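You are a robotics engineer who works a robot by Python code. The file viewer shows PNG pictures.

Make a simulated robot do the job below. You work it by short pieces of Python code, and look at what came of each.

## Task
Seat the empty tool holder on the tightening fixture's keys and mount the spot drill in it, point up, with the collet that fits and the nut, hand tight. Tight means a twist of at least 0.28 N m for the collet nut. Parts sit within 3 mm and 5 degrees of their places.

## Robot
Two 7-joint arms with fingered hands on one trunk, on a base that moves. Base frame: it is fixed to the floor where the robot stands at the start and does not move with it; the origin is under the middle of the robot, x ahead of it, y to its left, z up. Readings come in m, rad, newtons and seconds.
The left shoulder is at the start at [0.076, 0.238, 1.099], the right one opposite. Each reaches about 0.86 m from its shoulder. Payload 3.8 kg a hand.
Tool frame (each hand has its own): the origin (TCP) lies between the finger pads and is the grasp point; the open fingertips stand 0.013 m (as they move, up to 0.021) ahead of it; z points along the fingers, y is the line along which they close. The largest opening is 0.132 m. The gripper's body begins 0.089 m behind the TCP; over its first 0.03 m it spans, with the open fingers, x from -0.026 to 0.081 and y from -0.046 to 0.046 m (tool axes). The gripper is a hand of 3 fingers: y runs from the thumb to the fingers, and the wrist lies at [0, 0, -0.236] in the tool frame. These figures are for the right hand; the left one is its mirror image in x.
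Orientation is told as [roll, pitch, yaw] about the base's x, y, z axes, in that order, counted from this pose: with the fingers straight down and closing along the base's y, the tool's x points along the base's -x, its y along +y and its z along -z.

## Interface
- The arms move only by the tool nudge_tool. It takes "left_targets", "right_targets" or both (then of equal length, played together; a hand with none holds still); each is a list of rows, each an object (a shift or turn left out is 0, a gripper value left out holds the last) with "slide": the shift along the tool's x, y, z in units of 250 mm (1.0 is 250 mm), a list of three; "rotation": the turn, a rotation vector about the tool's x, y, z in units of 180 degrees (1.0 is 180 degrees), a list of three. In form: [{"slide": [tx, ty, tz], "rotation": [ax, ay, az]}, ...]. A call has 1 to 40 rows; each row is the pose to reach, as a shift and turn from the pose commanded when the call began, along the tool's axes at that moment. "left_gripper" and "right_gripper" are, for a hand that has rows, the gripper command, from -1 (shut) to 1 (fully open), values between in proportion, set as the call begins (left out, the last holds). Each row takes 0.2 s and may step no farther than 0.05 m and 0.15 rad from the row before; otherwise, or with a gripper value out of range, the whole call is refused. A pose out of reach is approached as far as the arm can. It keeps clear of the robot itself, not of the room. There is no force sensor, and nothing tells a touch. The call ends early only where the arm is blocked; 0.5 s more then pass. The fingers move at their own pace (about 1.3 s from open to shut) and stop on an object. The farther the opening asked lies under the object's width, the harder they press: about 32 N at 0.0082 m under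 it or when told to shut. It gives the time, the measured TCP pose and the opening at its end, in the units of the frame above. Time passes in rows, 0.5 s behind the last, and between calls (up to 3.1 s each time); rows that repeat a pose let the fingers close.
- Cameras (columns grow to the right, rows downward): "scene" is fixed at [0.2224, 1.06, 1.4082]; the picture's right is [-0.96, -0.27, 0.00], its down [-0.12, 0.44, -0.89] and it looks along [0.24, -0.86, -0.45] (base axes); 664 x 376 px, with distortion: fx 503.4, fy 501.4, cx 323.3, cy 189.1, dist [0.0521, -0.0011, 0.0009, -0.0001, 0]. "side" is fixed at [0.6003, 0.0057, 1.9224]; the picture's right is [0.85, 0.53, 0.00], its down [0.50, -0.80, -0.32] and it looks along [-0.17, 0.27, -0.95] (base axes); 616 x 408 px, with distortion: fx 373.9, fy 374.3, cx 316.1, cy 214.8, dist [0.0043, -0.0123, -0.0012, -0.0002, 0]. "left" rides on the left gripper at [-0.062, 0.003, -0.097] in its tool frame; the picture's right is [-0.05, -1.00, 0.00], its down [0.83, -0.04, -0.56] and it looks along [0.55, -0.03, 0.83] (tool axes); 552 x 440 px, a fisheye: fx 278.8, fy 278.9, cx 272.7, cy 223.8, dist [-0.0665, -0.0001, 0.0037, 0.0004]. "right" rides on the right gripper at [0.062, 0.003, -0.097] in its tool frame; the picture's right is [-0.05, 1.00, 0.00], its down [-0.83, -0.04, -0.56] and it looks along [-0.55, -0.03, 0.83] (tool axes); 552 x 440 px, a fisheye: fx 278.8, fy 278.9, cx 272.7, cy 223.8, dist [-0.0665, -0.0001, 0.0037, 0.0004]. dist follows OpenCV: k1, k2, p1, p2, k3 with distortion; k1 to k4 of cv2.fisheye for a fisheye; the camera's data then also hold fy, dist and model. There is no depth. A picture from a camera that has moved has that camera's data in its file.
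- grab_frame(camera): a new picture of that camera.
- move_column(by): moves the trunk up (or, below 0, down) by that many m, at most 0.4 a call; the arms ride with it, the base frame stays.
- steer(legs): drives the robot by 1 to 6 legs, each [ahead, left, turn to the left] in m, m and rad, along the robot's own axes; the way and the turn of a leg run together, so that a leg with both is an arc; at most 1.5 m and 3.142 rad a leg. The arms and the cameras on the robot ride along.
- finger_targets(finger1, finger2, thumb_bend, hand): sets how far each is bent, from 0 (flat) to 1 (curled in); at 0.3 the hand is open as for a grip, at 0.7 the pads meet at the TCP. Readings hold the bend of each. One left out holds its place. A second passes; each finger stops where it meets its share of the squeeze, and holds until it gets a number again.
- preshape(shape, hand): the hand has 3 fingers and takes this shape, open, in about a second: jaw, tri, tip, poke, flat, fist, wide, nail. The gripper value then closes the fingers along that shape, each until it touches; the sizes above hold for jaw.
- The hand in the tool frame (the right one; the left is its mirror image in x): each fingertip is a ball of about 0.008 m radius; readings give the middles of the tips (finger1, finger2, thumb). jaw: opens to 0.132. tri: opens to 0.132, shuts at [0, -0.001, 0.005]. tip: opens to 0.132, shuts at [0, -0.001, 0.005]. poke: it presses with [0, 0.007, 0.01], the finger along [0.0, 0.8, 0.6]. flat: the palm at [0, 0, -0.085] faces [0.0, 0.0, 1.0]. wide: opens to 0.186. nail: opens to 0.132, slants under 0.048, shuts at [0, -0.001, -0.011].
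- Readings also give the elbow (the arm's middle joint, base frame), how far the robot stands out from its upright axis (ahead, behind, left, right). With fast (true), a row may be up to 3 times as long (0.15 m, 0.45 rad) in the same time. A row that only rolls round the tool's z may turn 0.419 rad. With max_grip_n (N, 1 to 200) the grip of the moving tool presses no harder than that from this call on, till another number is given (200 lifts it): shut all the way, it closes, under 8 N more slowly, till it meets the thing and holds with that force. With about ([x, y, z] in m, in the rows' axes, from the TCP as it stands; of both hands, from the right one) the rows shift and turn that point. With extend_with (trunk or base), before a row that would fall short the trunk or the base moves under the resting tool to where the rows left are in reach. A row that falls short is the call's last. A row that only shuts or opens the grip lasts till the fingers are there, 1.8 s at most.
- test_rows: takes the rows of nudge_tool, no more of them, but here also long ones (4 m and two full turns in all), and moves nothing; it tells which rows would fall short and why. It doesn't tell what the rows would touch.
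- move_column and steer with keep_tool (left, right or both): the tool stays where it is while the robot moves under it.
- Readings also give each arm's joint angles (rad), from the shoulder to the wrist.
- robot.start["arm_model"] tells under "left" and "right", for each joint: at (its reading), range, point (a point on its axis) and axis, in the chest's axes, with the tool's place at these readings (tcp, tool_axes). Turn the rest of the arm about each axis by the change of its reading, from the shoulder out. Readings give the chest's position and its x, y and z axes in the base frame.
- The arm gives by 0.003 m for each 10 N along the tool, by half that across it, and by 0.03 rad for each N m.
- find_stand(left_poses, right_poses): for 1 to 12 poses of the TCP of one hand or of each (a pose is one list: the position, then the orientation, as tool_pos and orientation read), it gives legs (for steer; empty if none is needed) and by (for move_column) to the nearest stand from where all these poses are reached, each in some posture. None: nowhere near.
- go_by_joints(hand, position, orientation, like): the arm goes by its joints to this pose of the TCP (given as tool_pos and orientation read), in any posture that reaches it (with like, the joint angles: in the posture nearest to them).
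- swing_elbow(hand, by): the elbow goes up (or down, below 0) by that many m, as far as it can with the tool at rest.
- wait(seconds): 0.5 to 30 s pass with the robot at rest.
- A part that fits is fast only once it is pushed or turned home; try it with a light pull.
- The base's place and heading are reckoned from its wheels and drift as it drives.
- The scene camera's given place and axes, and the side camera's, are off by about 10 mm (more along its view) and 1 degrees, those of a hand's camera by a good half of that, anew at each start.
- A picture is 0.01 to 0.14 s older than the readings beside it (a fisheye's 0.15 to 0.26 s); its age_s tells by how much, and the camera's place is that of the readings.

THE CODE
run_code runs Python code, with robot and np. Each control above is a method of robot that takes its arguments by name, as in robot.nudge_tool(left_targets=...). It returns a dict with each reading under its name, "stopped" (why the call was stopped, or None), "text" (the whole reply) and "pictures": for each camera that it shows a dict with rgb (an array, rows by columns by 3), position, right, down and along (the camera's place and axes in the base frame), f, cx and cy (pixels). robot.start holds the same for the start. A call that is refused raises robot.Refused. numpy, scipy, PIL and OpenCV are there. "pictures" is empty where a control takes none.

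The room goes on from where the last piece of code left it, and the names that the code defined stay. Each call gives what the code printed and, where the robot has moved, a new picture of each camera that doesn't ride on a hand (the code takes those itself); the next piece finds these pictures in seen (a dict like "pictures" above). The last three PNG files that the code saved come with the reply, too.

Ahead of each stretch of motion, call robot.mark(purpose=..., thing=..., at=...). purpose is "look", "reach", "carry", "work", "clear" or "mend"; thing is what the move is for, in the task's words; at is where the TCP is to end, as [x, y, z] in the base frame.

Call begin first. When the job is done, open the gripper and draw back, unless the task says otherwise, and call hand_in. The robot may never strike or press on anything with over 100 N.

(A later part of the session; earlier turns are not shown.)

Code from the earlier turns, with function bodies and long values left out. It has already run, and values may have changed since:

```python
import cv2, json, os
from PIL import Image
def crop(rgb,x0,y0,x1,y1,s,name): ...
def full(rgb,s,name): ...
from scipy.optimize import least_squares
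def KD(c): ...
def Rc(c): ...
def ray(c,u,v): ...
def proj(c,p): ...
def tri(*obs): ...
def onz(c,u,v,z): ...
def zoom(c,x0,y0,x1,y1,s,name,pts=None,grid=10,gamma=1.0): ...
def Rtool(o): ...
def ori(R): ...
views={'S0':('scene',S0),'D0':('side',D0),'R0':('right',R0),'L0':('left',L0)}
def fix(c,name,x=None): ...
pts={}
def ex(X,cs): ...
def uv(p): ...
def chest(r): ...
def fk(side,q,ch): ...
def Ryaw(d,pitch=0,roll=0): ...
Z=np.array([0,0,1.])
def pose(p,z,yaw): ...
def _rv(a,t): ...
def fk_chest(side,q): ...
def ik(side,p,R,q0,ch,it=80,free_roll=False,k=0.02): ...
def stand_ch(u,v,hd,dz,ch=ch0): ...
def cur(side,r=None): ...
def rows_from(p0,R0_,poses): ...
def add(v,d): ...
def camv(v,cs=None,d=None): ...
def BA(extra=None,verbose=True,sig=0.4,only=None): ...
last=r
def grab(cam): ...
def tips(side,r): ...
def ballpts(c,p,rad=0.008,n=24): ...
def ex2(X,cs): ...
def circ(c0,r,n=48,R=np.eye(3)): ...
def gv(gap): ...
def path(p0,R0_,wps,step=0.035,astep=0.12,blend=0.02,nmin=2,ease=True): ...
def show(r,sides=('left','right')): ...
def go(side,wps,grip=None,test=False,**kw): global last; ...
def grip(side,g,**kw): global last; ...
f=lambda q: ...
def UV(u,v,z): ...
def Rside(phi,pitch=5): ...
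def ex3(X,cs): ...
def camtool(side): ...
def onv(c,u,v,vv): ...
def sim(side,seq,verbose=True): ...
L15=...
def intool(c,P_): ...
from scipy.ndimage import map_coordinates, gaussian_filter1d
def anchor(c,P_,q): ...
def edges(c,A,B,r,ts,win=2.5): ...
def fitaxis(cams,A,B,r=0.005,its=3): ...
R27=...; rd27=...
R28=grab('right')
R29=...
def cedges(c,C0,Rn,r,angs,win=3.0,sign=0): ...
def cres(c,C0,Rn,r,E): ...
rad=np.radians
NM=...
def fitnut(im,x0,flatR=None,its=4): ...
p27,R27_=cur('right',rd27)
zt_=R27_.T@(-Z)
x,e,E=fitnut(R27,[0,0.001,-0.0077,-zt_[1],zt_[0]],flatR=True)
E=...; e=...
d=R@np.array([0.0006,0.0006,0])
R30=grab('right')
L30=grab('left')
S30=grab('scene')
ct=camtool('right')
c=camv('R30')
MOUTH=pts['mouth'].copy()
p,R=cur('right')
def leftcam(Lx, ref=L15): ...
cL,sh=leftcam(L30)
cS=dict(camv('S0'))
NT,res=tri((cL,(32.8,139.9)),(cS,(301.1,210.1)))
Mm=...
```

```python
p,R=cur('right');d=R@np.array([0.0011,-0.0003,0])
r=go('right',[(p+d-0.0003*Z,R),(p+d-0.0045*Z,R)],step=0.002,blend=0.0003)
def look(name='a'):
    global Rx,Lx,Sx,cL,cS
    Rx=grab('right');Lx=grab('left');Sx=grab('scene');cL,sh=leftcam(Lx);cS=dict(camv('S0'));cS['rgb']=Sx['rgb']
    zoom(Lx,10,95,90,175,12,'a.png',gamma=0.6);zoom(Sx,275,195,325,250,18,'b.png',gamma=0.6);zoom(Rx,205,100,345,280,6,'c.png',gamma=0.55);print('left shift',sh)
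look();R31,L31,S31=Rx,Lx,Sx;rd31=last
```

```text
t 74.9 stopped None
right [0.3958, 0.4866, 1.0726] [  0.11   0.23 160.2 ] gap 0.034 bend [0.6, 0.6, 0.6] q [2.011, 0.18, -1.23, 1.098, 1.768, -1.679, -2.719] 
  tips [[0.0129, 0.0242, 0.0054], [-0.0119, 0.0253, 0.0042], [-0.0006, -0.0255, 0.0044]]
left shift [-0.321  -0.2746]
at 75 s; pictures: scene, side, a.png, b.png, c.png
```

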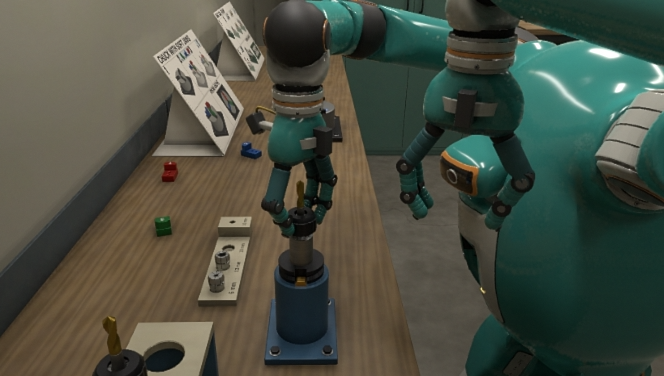

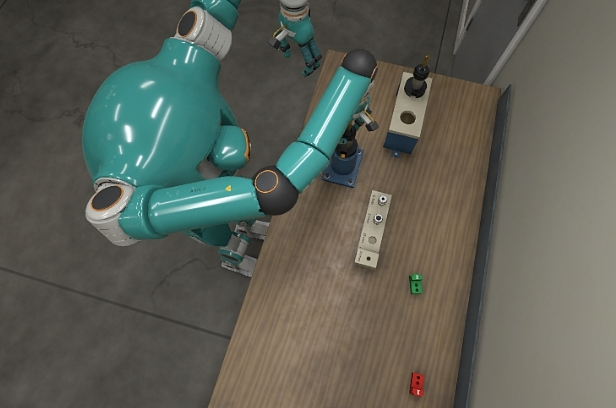

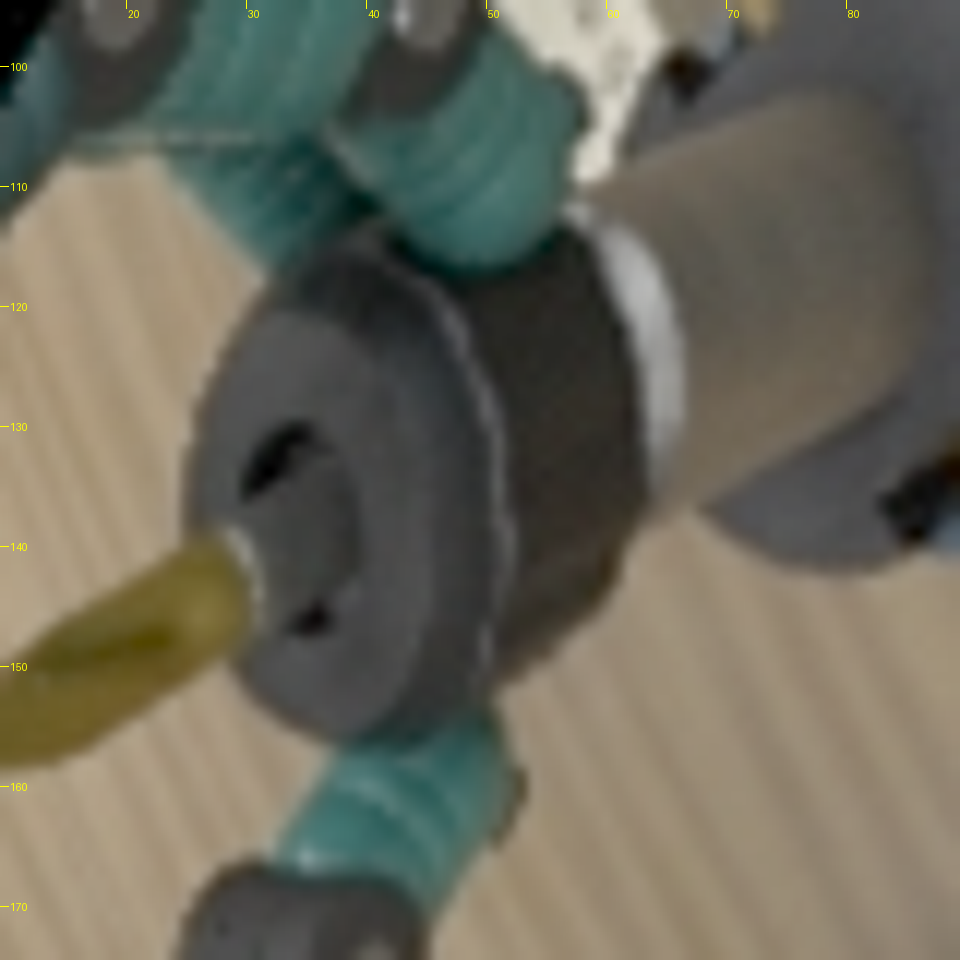

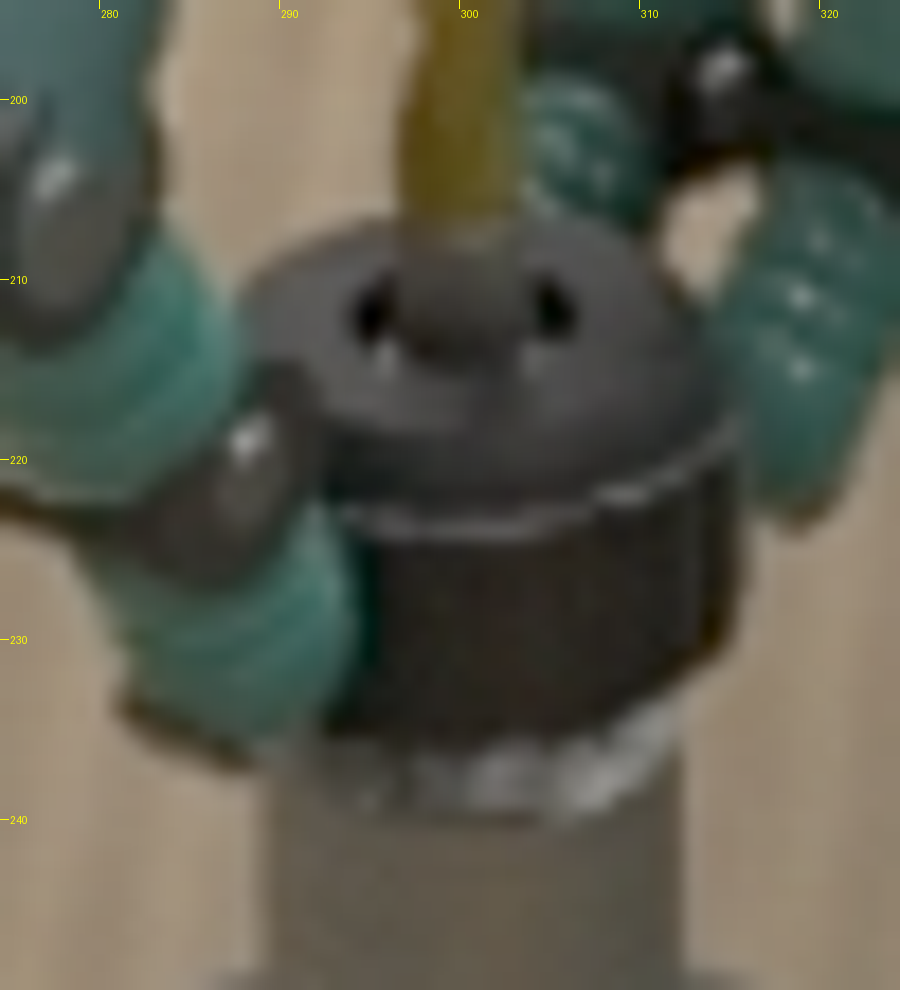

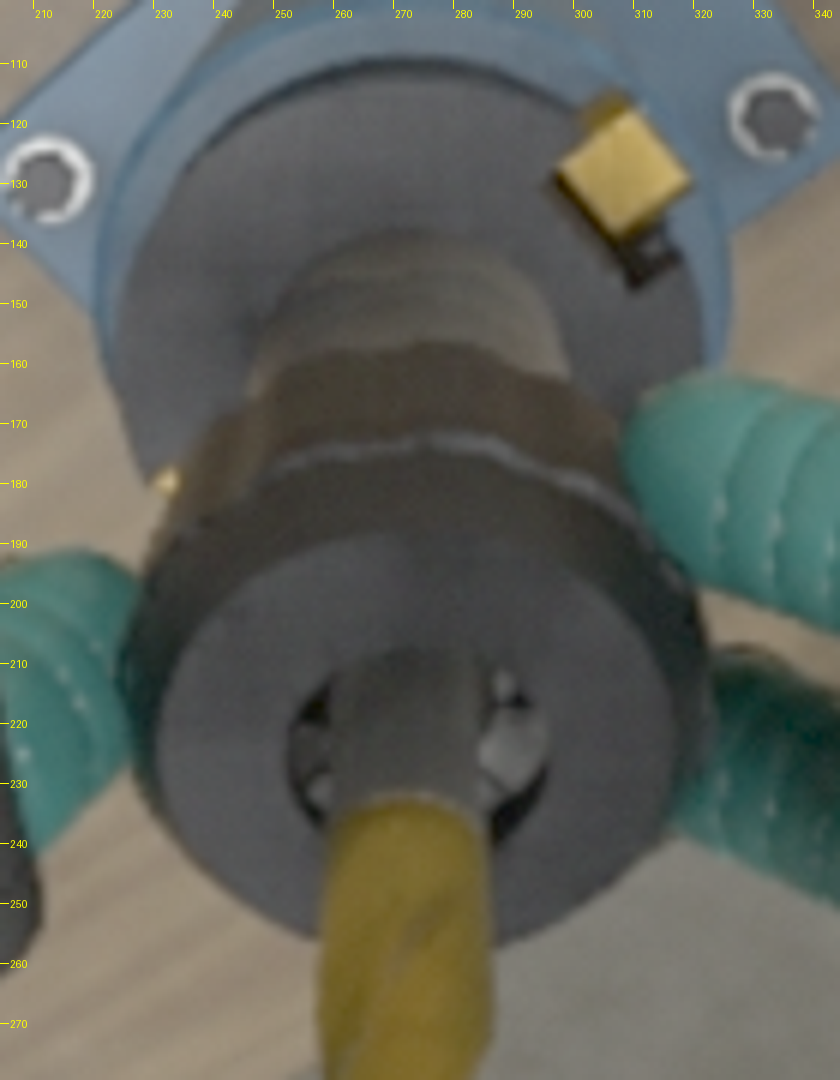

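```python
NT,res=tri((cL,(34.6,138.6)),(cS,(300.3,212.3)));print('nut top vs mouth',uv(NT-MOUTH)*1000,res)
offN=np.array([-0.0011,0.0013,0.0])
def turn(deg,dz,astep=0.145,off=None,shift=np.zeros(3),**kw):
    """clockwise from above for deg>0, about the upright axis through the nut"""
    global last
    off=offN if off is None else off
    p,R=cur('right');c0=p+R@off;n=int(np.ceil(abs(np.radians(deg))/astep));ps=[]
    for i in range(1,n+1):
        t=i/n;Q=_rv(Z,-np.radians(deg)*t);ps.append((c0+Q@(p-c0)-dz*t*Z+shift*t,Q@R))
    y0=last['right_orientation'][2]
    last=robot.nudge_tool(right_targets=rows_from(p,R,ps),**kw);show(last,('right',))
    print('turned',np.degrees((y0-last['right_orientation'][2]-np.radians(deg)+np.pi)%(2*np.pi)-np.pi)+deg,'of',deg,'dz',(p[2]-last['right_tool_pos'][2])*1000,'of',dz*1000)
robot.mark(purpose="work",thing="collet nut",at=[float(MOUTH[0]),float(MOUTH[1]),1.069])
turn(160,0.0012)
look();R32,L32,S32=Rx,Lx,Sx;rd32=last
```

```text
nut top vs mouth [ 0.1516 -0.1262 20.255 ] [array([ 0.3, -0.1]), array([-0.1, -0.2])]
t 79.3 stopped None
right [0.3936, 0.4846, 1.0731] [ 0.4   0.   -0.11] gap 0.0347 bend [0.61, 0.6, 0.6] q [2.112, 0.222, -1.421, 1.129, 1.96, -1.539, 0.054] 
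  tips [[0.0122, 0.0226, 0.004], [-0.0119, 0.0253, 0.0042], [-0.0006, -0.0255, 0.0044]]
turned 160.31359107760431 of 160 dz -0.49999999999994493 of 1.2
left shift [-0.255  -0.2947]
at 79 s; pictures: scene, side, a.png, b.png, c.png
```

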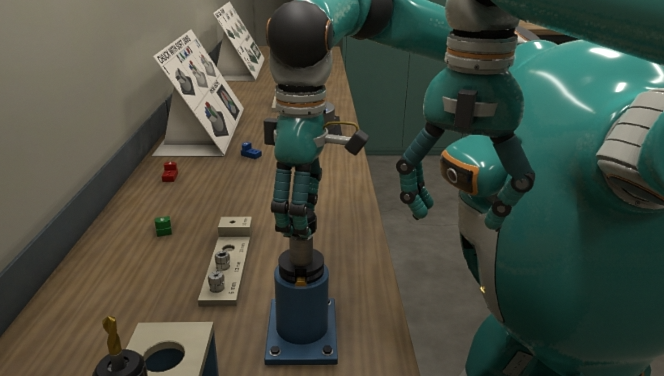

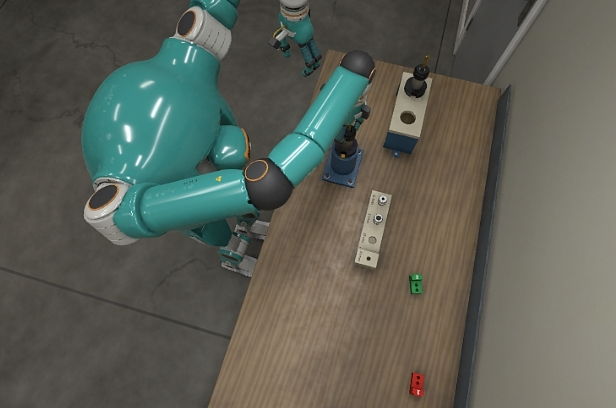

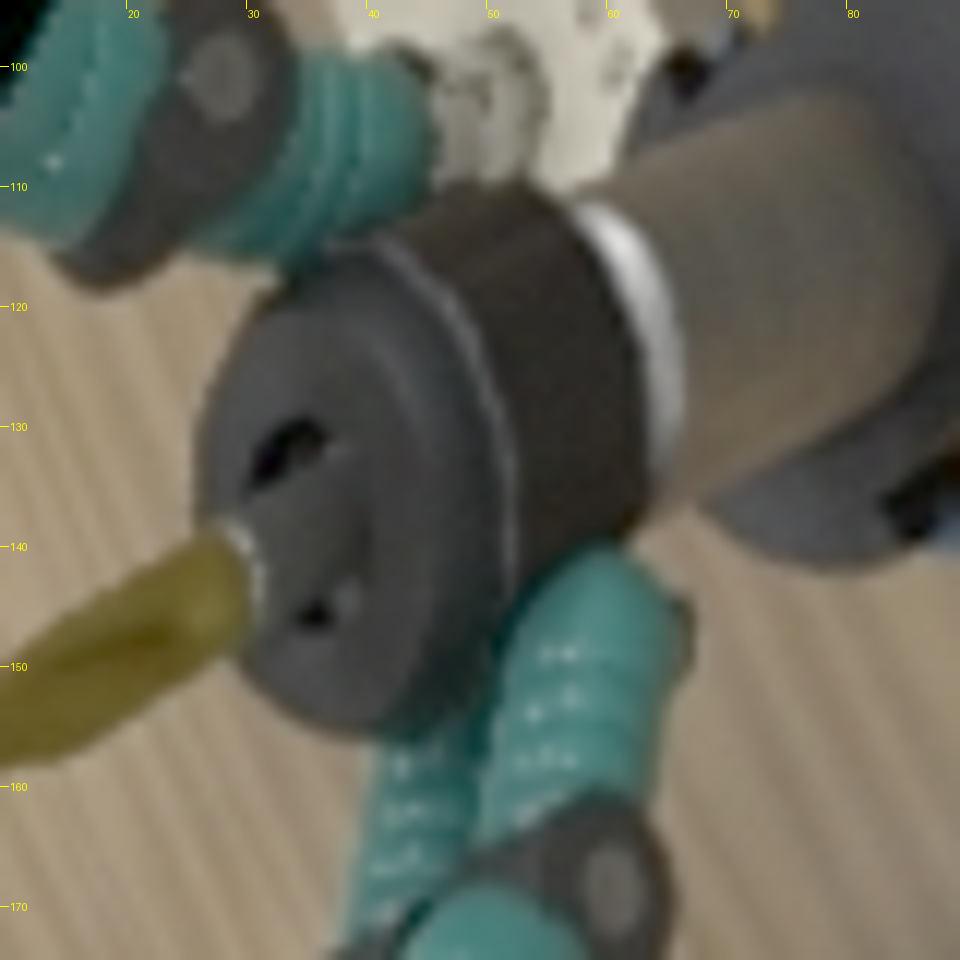

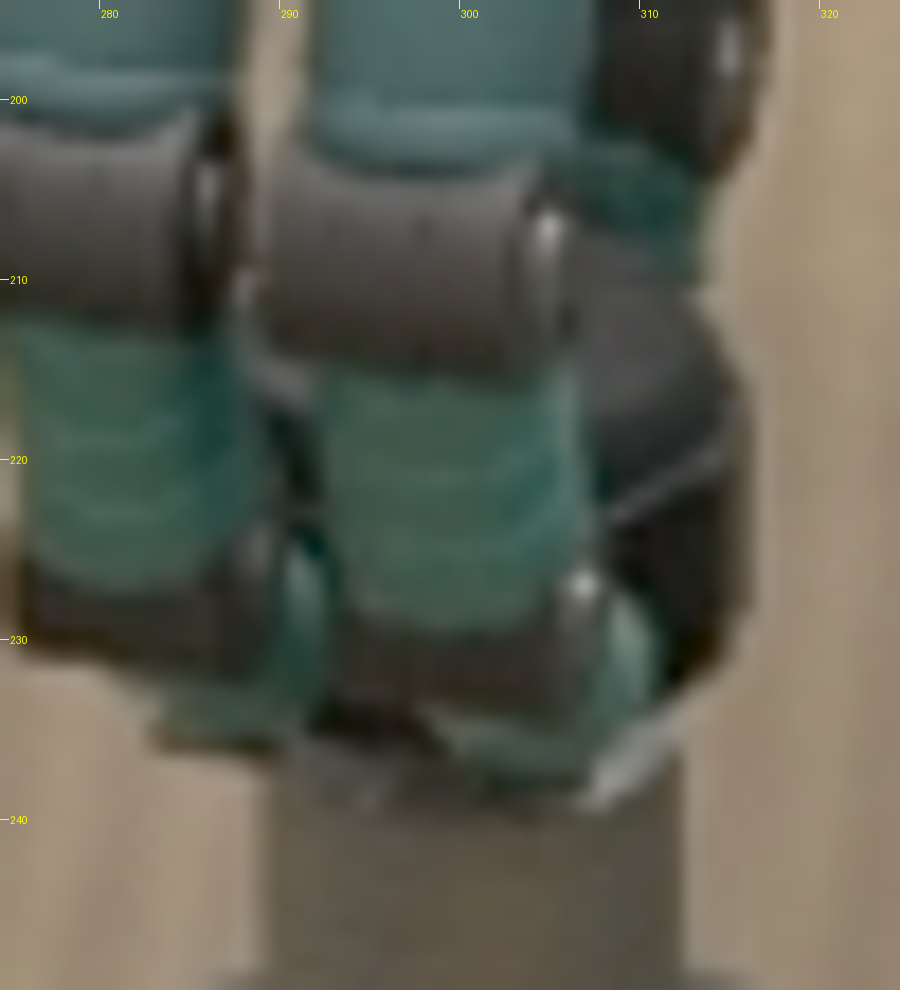

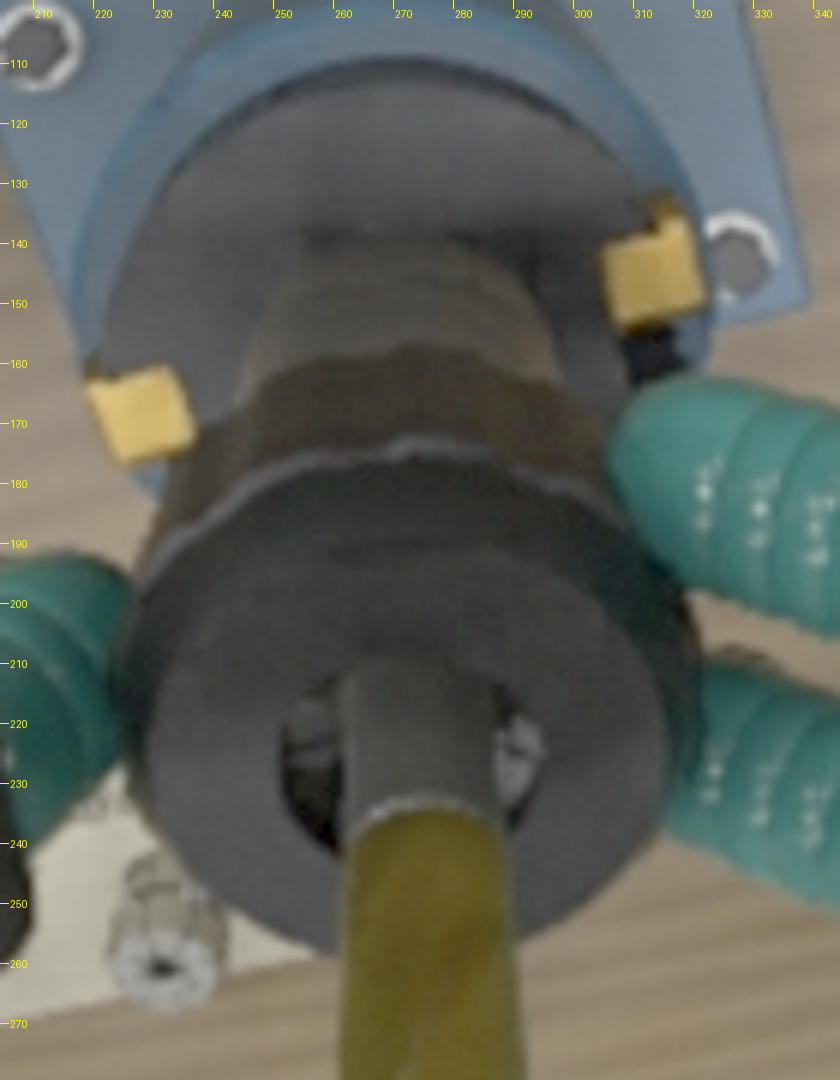

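```python
turn(160,0.0007)
look();R33,L33,S33=Rx,Lx,Sx;rd33=last
```

```text
t 83.6 stopped None
right [0.3965, 0.4876, 1.0713] [   0.57   -0.34 -160.14] gap 0.0348 bend [0.61, 0.6, 0.6] q [2.307, 0.192, -1.752, 1.079, 2.307, -1.382, 2.71] 
  tips [[0.0122, 0.0226, 0.004], [-0.0119, 0.0253, 0.0042], [0.0001, -0.0238, 0.0031]]
turned 160.02711218003893 of 160 dz 1.8000000000000238 of 0.7
left shift [-0.1851  0.0188]
at 84 s; pictures: scene, side, a.png, b.png, c.png
```

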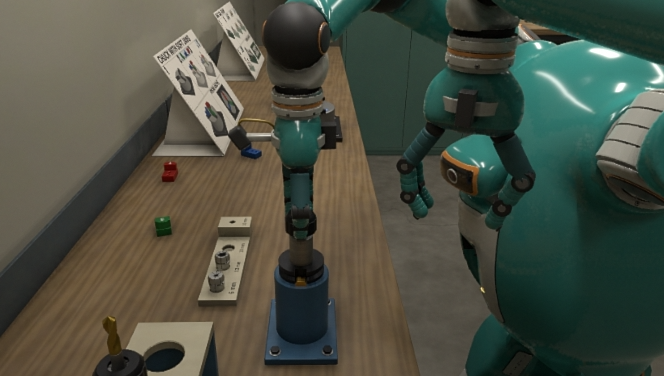

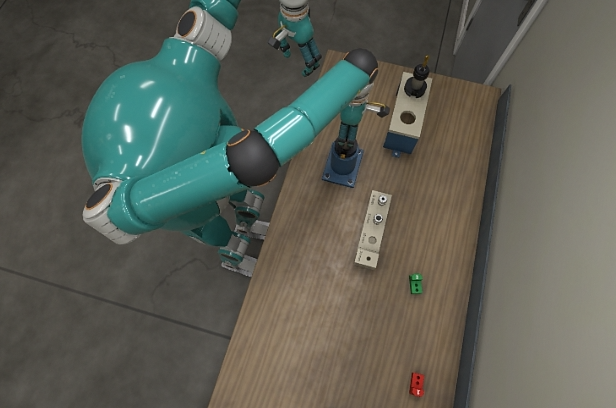

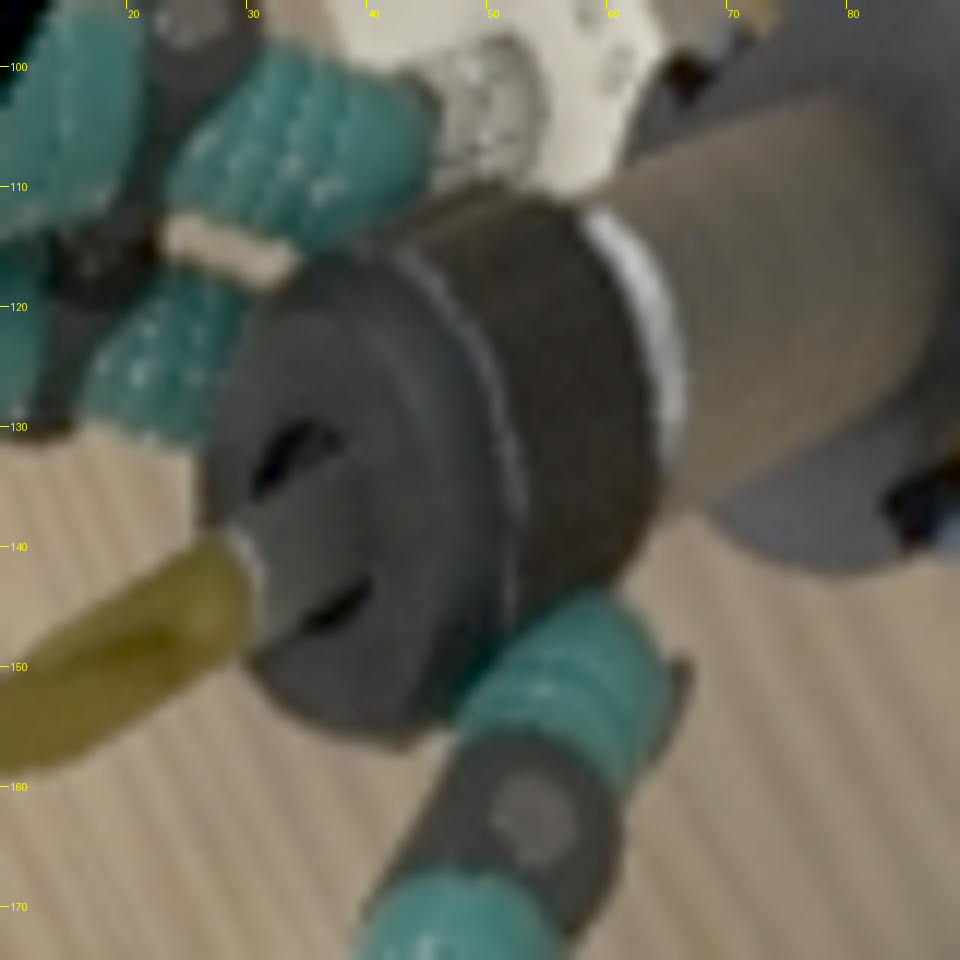

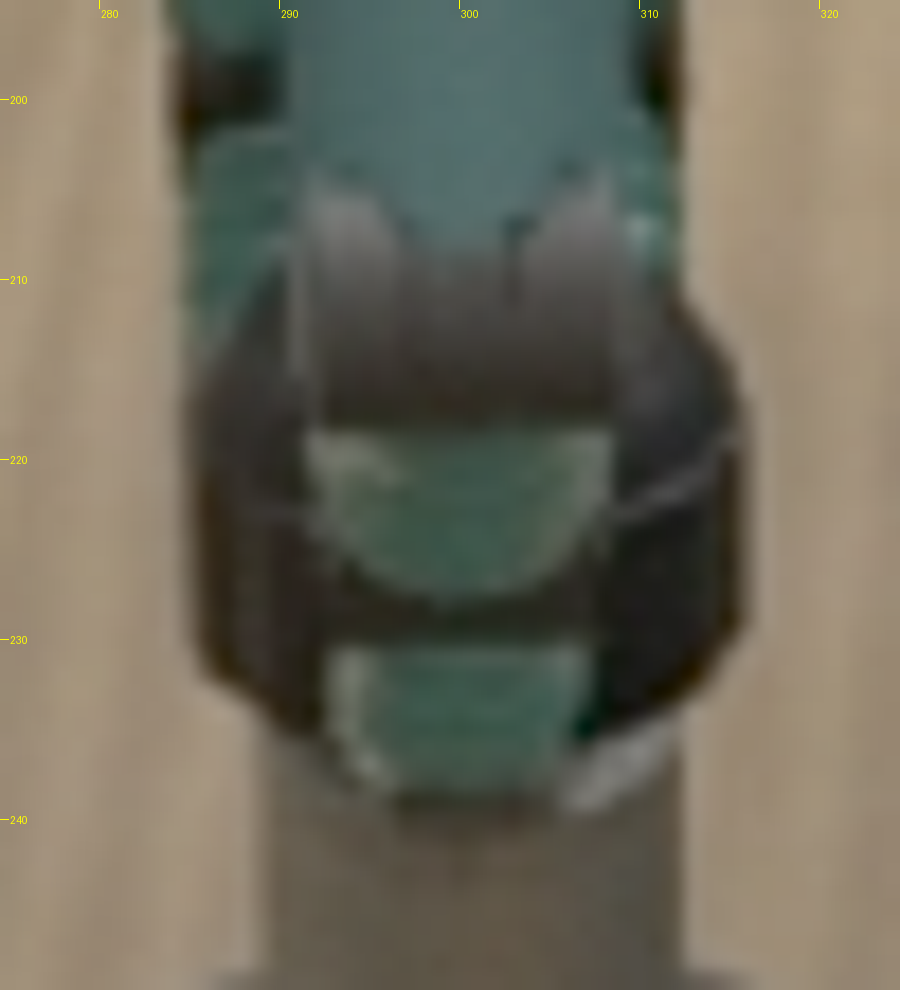

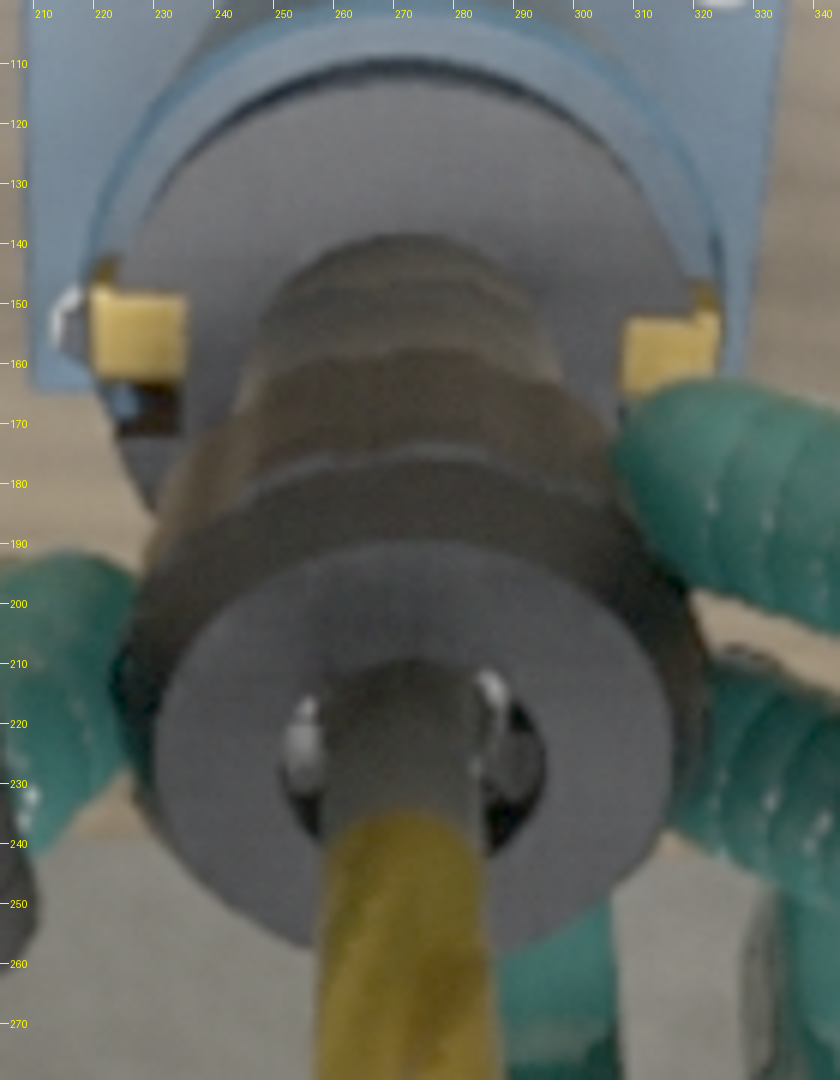

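```python
def rewind(deg,dz=0.0):
    global last
    p,R=cur('right');c0=p+R@offN;a=np.radians(deg);n=int(np.ceil((a-0.13)/0.40))
    ps=[(p,_rv(Z,(a-0.13)*i/n)@R) for i in range(1,n+1)]
    rows=[{'rotation':[0,0,float((((-(a-0.13)*i/n)+np.pi)%(2*np.pi)-np.pi)/np.pi)]} for i in range(1,n+1)]
    Rend=R@_rv(Z,-a)
    rows+=rows_from(p,R,[(c0-Rend@offN-dz*Z,Rend)])
    return rows
rows=rewind(320);print(len(rows),robot.test_rows(right_targets=rows)['text'])
r=grip('right',gv(0.058))
rows=rewind(320)
last=robot.nudge_tool(right_targets=rows);show(last,('right',))
look();R34,L34,S34=Rx,Lx,Sx;rd34=last
```

```text
15 right hand would fall short: row 9, 10, 11, 12, 13, 14, 15 (row 9: joint 5, 7 at its end (1 is at the shoulder); short by 0.001 m and 2.199 rad; another posture of the arm reaches the last pose; with extend_with the robot looks for a place from which the rows are in reach)
right fingertips at the last pose, as now bent (base frame): [[0.4, 0.462, 1.067], [0.377, 0.469, 1.066], [0.405, 0.512, 1.067]]
t 84.7 stopped None
right [0.3959, 0.4885, 1.071] [   0.57   -0.4  -159.86] gap 0.0571 bend [0.53, 0.53, 0.52] q [2.306, 0.19, -1.752, 1.079, 2.306, -1.381, 2.707] 
  tips [[0.0127, 0.0366, 0.0049], [-0.0115, 0.0373, 0.0061], [0.0005, -0.0371, 0.004]]
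t 88.1 stopped None
right [0.3969, 0.4879, 1.0703] [  0.52   0.   160.2 ] gap 0.0575 bend [0.53, 0.53, 0.52] q [2.002, 0.168, -1.218, 1.082, 1.756, -1.695, -2.723] 
  tips [[0.0119, 0.0375, 0.0051], [-0.0115, 0.0373, 0.0061], [0.0005, -0.0371, 0.004]]
left shift [-0.4064 -0.2903]
at 88 s; pictures: scene, side, a.png, b.png, c.png
```

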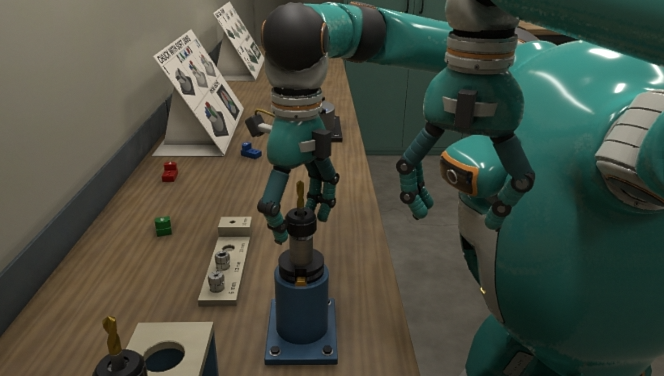

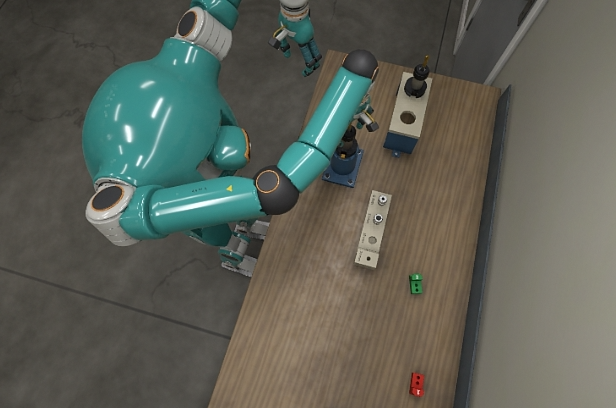

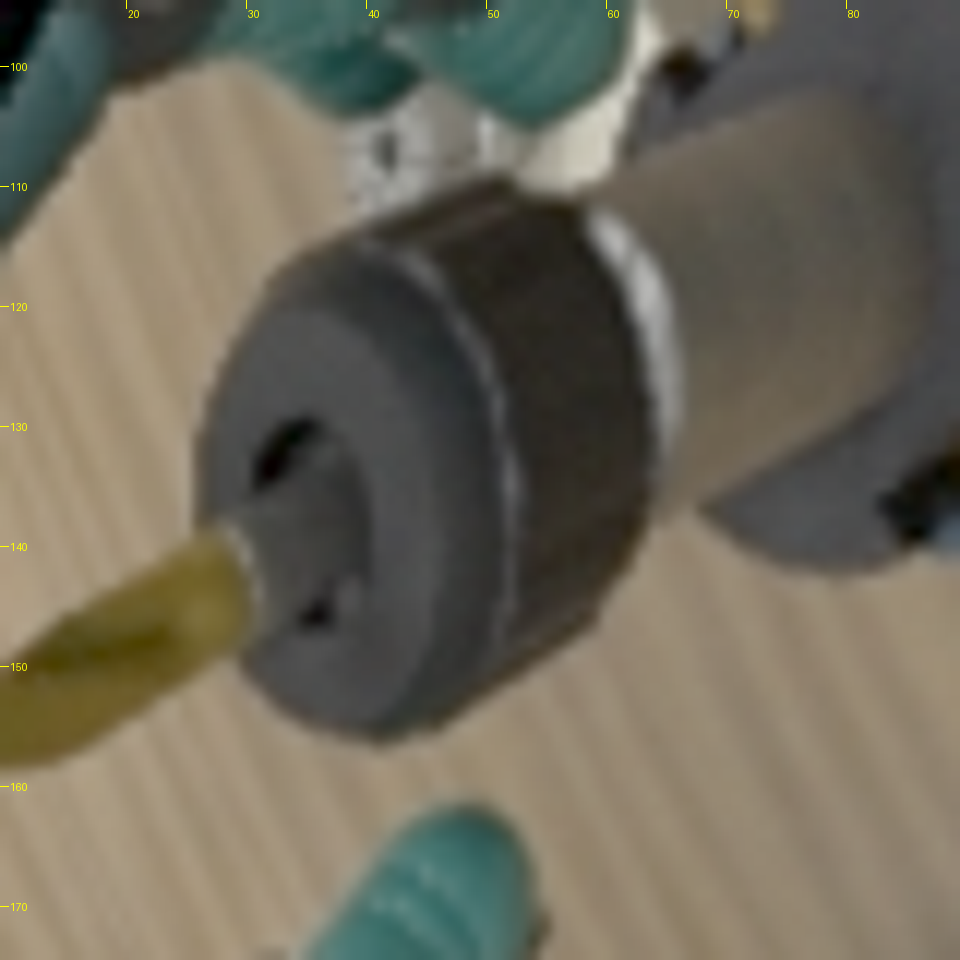

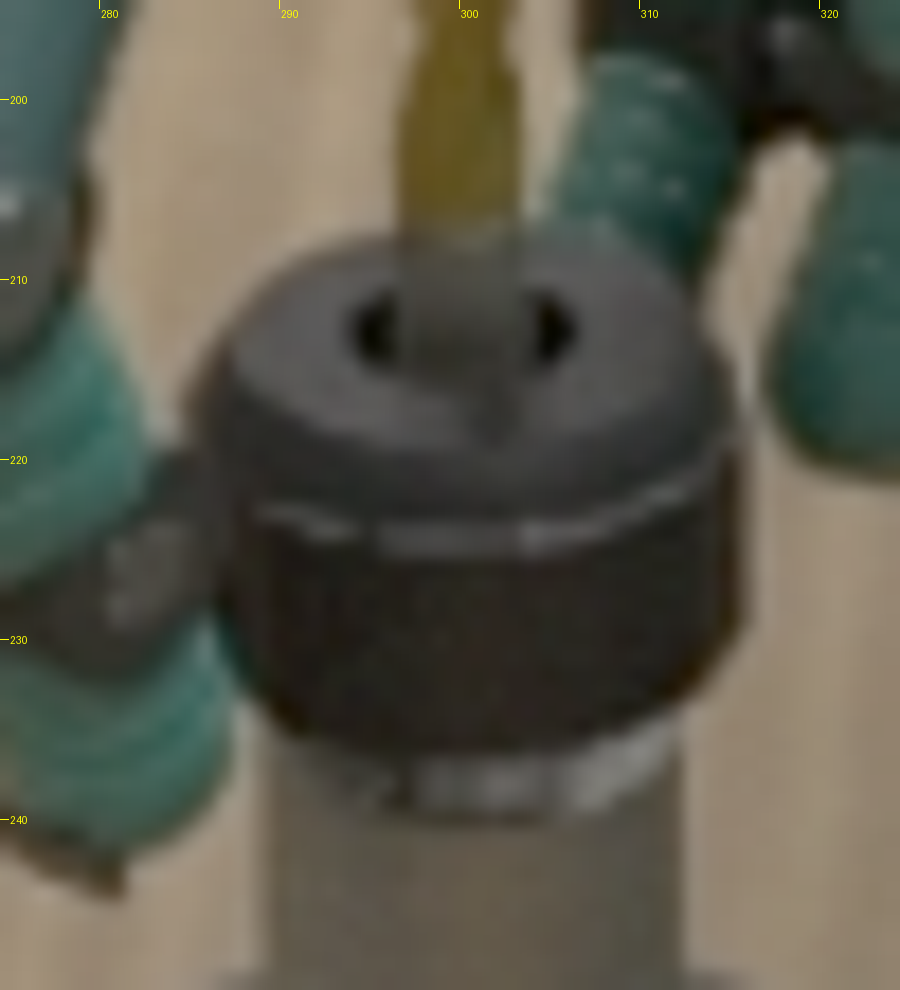

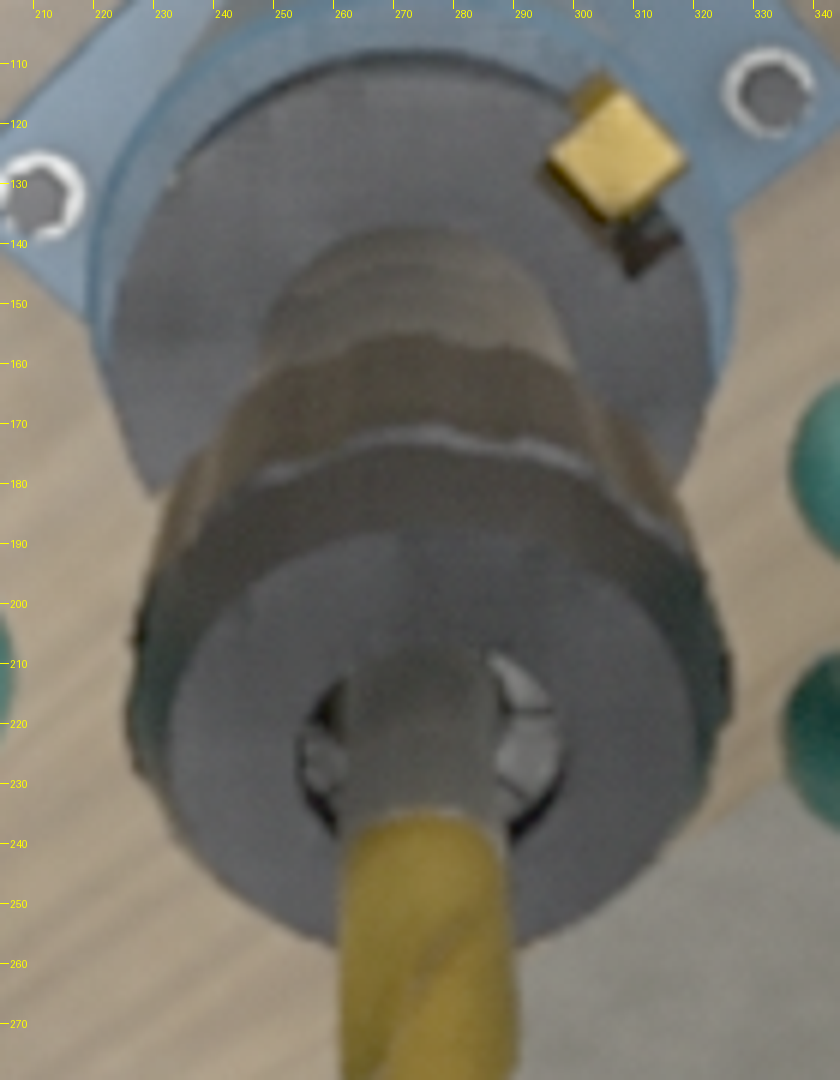

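```python
NT,res=tri((cL,(35.4,138.1)),(cS,(300.3,213.0)));print('nut top vs mouth',uv(NT-MOUTH)*1000,res)
r=grip('right',-1,max_grip_n=25)
R35=grab('right');zoom(R35,205,100,345,280,6,'d.png',gamma=0.55)
offN=np.array([-0.0009,0.0016,0.0])
turn(160,0.0013)
look();R36,L36,S36=Rx,Lx,Sx;rd36=last
a=zoom(R35,215,140,335,270,5,'d.png',gamma=0.5);b=zoom(R36,215,140,335,270,5,'d.png',gamma=0.5)
im=Image.new('RGB',(a.width*2,a.height));im.paste(a,(0,0));im.paste(b,(a.width,0));im.save('c.png');zoom(Lx,10,95,90,175,12,'a.png',gamma=0.6)
```

```text
nut top vs mouth [ 0.1093 -0.1023 19.1181] [array([ 0.2, -0.1]), array([-0.1, -0.1])]
t 89.6 stopped None
right [0.3965, 0.4878, 1.0699] [  0.57  -0.06 159.8 ] gap 0.0358 bend [0.6, 0.6, 0.59] q [2.002, 0.168, -1.22, 1.084, 1.756, -1.693, -2.719] 
  tips [[0.0115, 0.0241, 0.0049], [-0.012, 0.0254, 0.0048], [0.0003, -0.0245, 0.0027]]
t 94.0 stopped None
right [0.3941, 0.4853, 1.0691] [ 0.52  0.06 -0.11] gap 0.0348 bend [0.61, 0.6, 0.6] q [2.096, 0.223, -1.408, 1.138, 1.939, -1.543, 0.063] 
  tips [[0.0115, 0.024, 0.0043], [-0.012, 0.0254, 0.0048], [0.0003, -0.0245, 0.0027]]
turned 159.91252062101276 of 160 dz 0.8000000000001339 of 1.3
left shift [-0.2156  0.0332]
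at 94 s; pictures: scene, side, d.png, c.png, a.png
```

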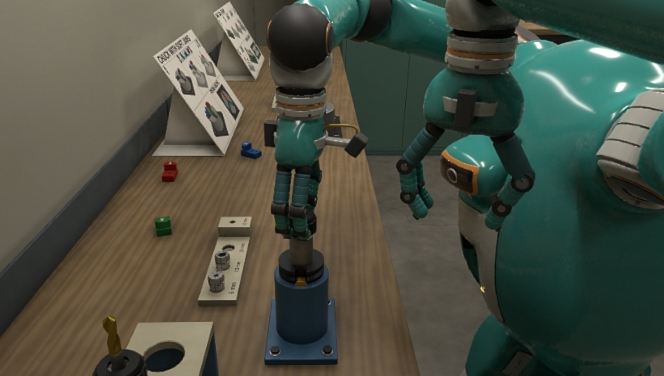

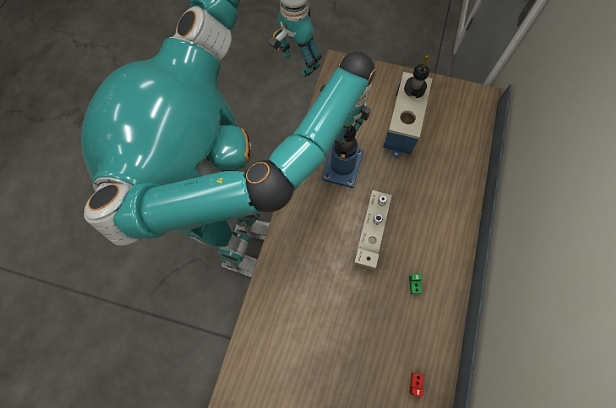

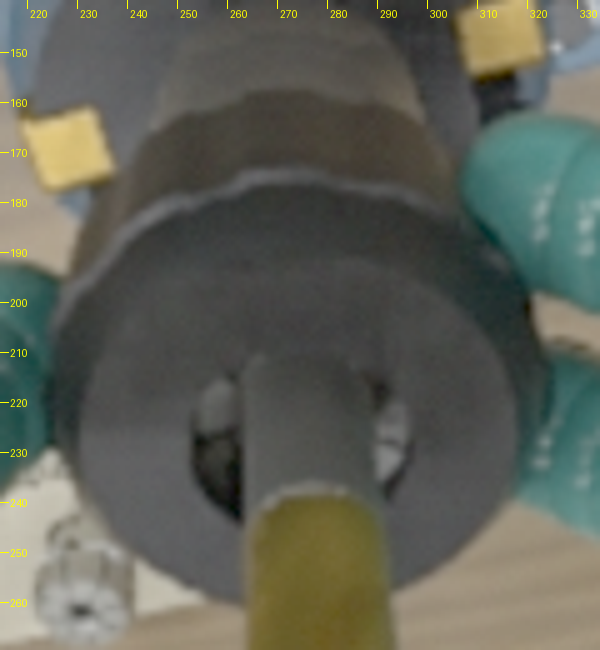

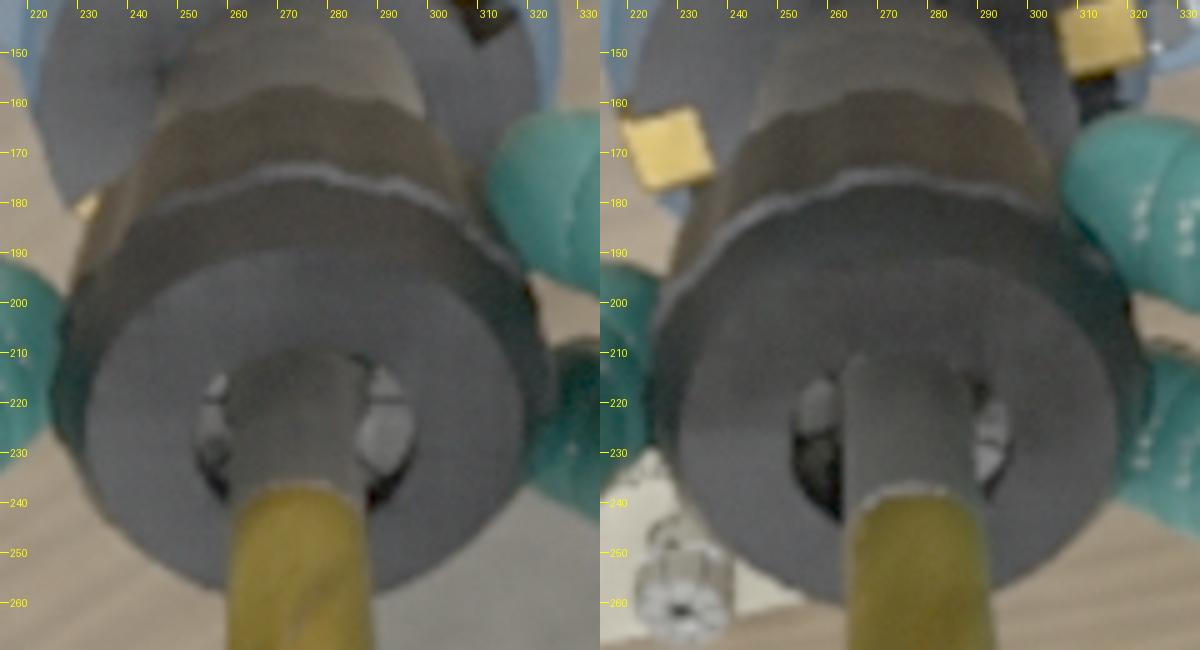

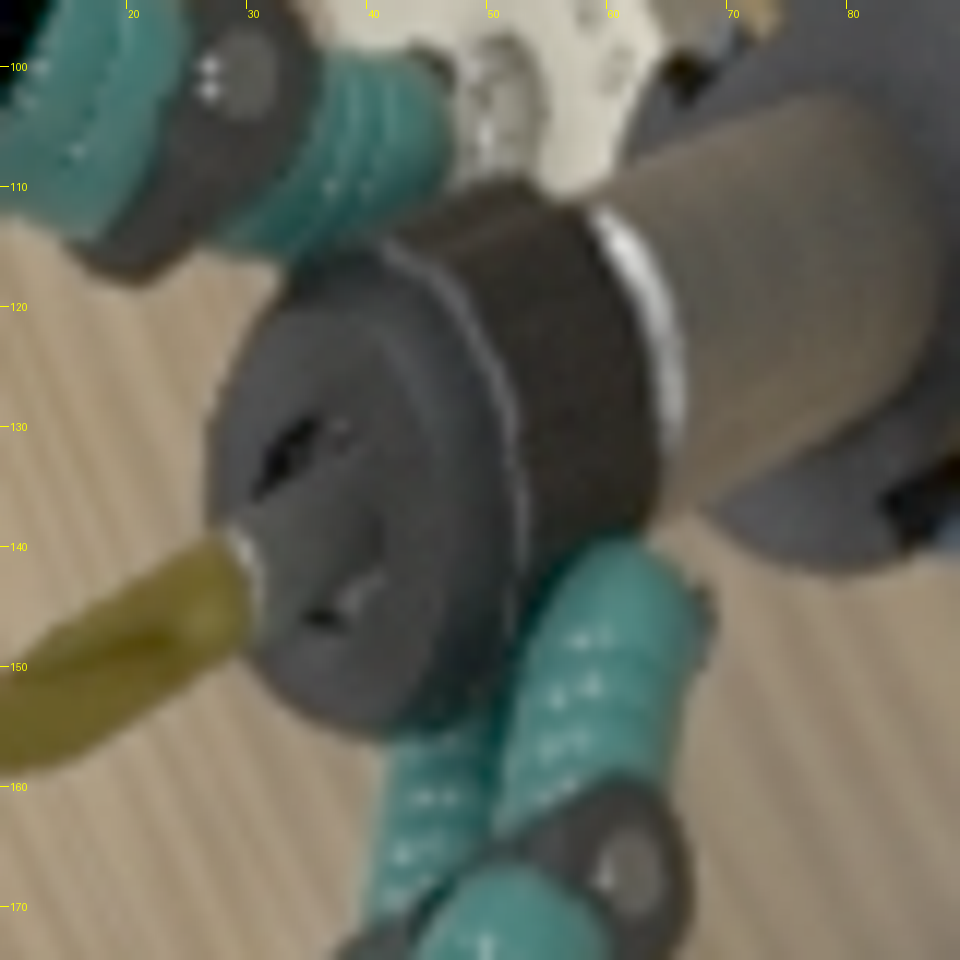

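```python
def pair(A_,B_,name='c.png'):
    a=zoom(A_,215,140,335,270,5,name,gamma=0.5);b=zoom(B_,215,140,335,270,5,name,gamma=0.5)
    im=Image.new('RGB',(a.width*2,a.height));im.paste(a,(0,0));im.paste(b,(a.width,0));im.save(name)
turn(160,0.0007)
look();R37,L37,S37=Rx,Lx,Sx;rd37=last;pair(R36,R37)
```

```text
t 98.3 stopped None
right [0.3969, 0.4893, 1.0683] [   0.63    0.11 -160.03] gap 0.035 bend [0.61, 0.6, 0.6] q [2.299, 0.188, -1.752, 1.087, 2.293, -1.372, 2.716] 
  tips [[0.0115, 0.024, 0.0043], [-0.012, 0.0254, 0.0048], [0.0004, -0.024, 0.0032]]
turned 159.9125206210128 of 160 dz 0.7999999999999119 of 0.7
left shift [-0.2307 -0.2768]
at 98 s; pictures: scene, side, a.png, b.png, c.png
```

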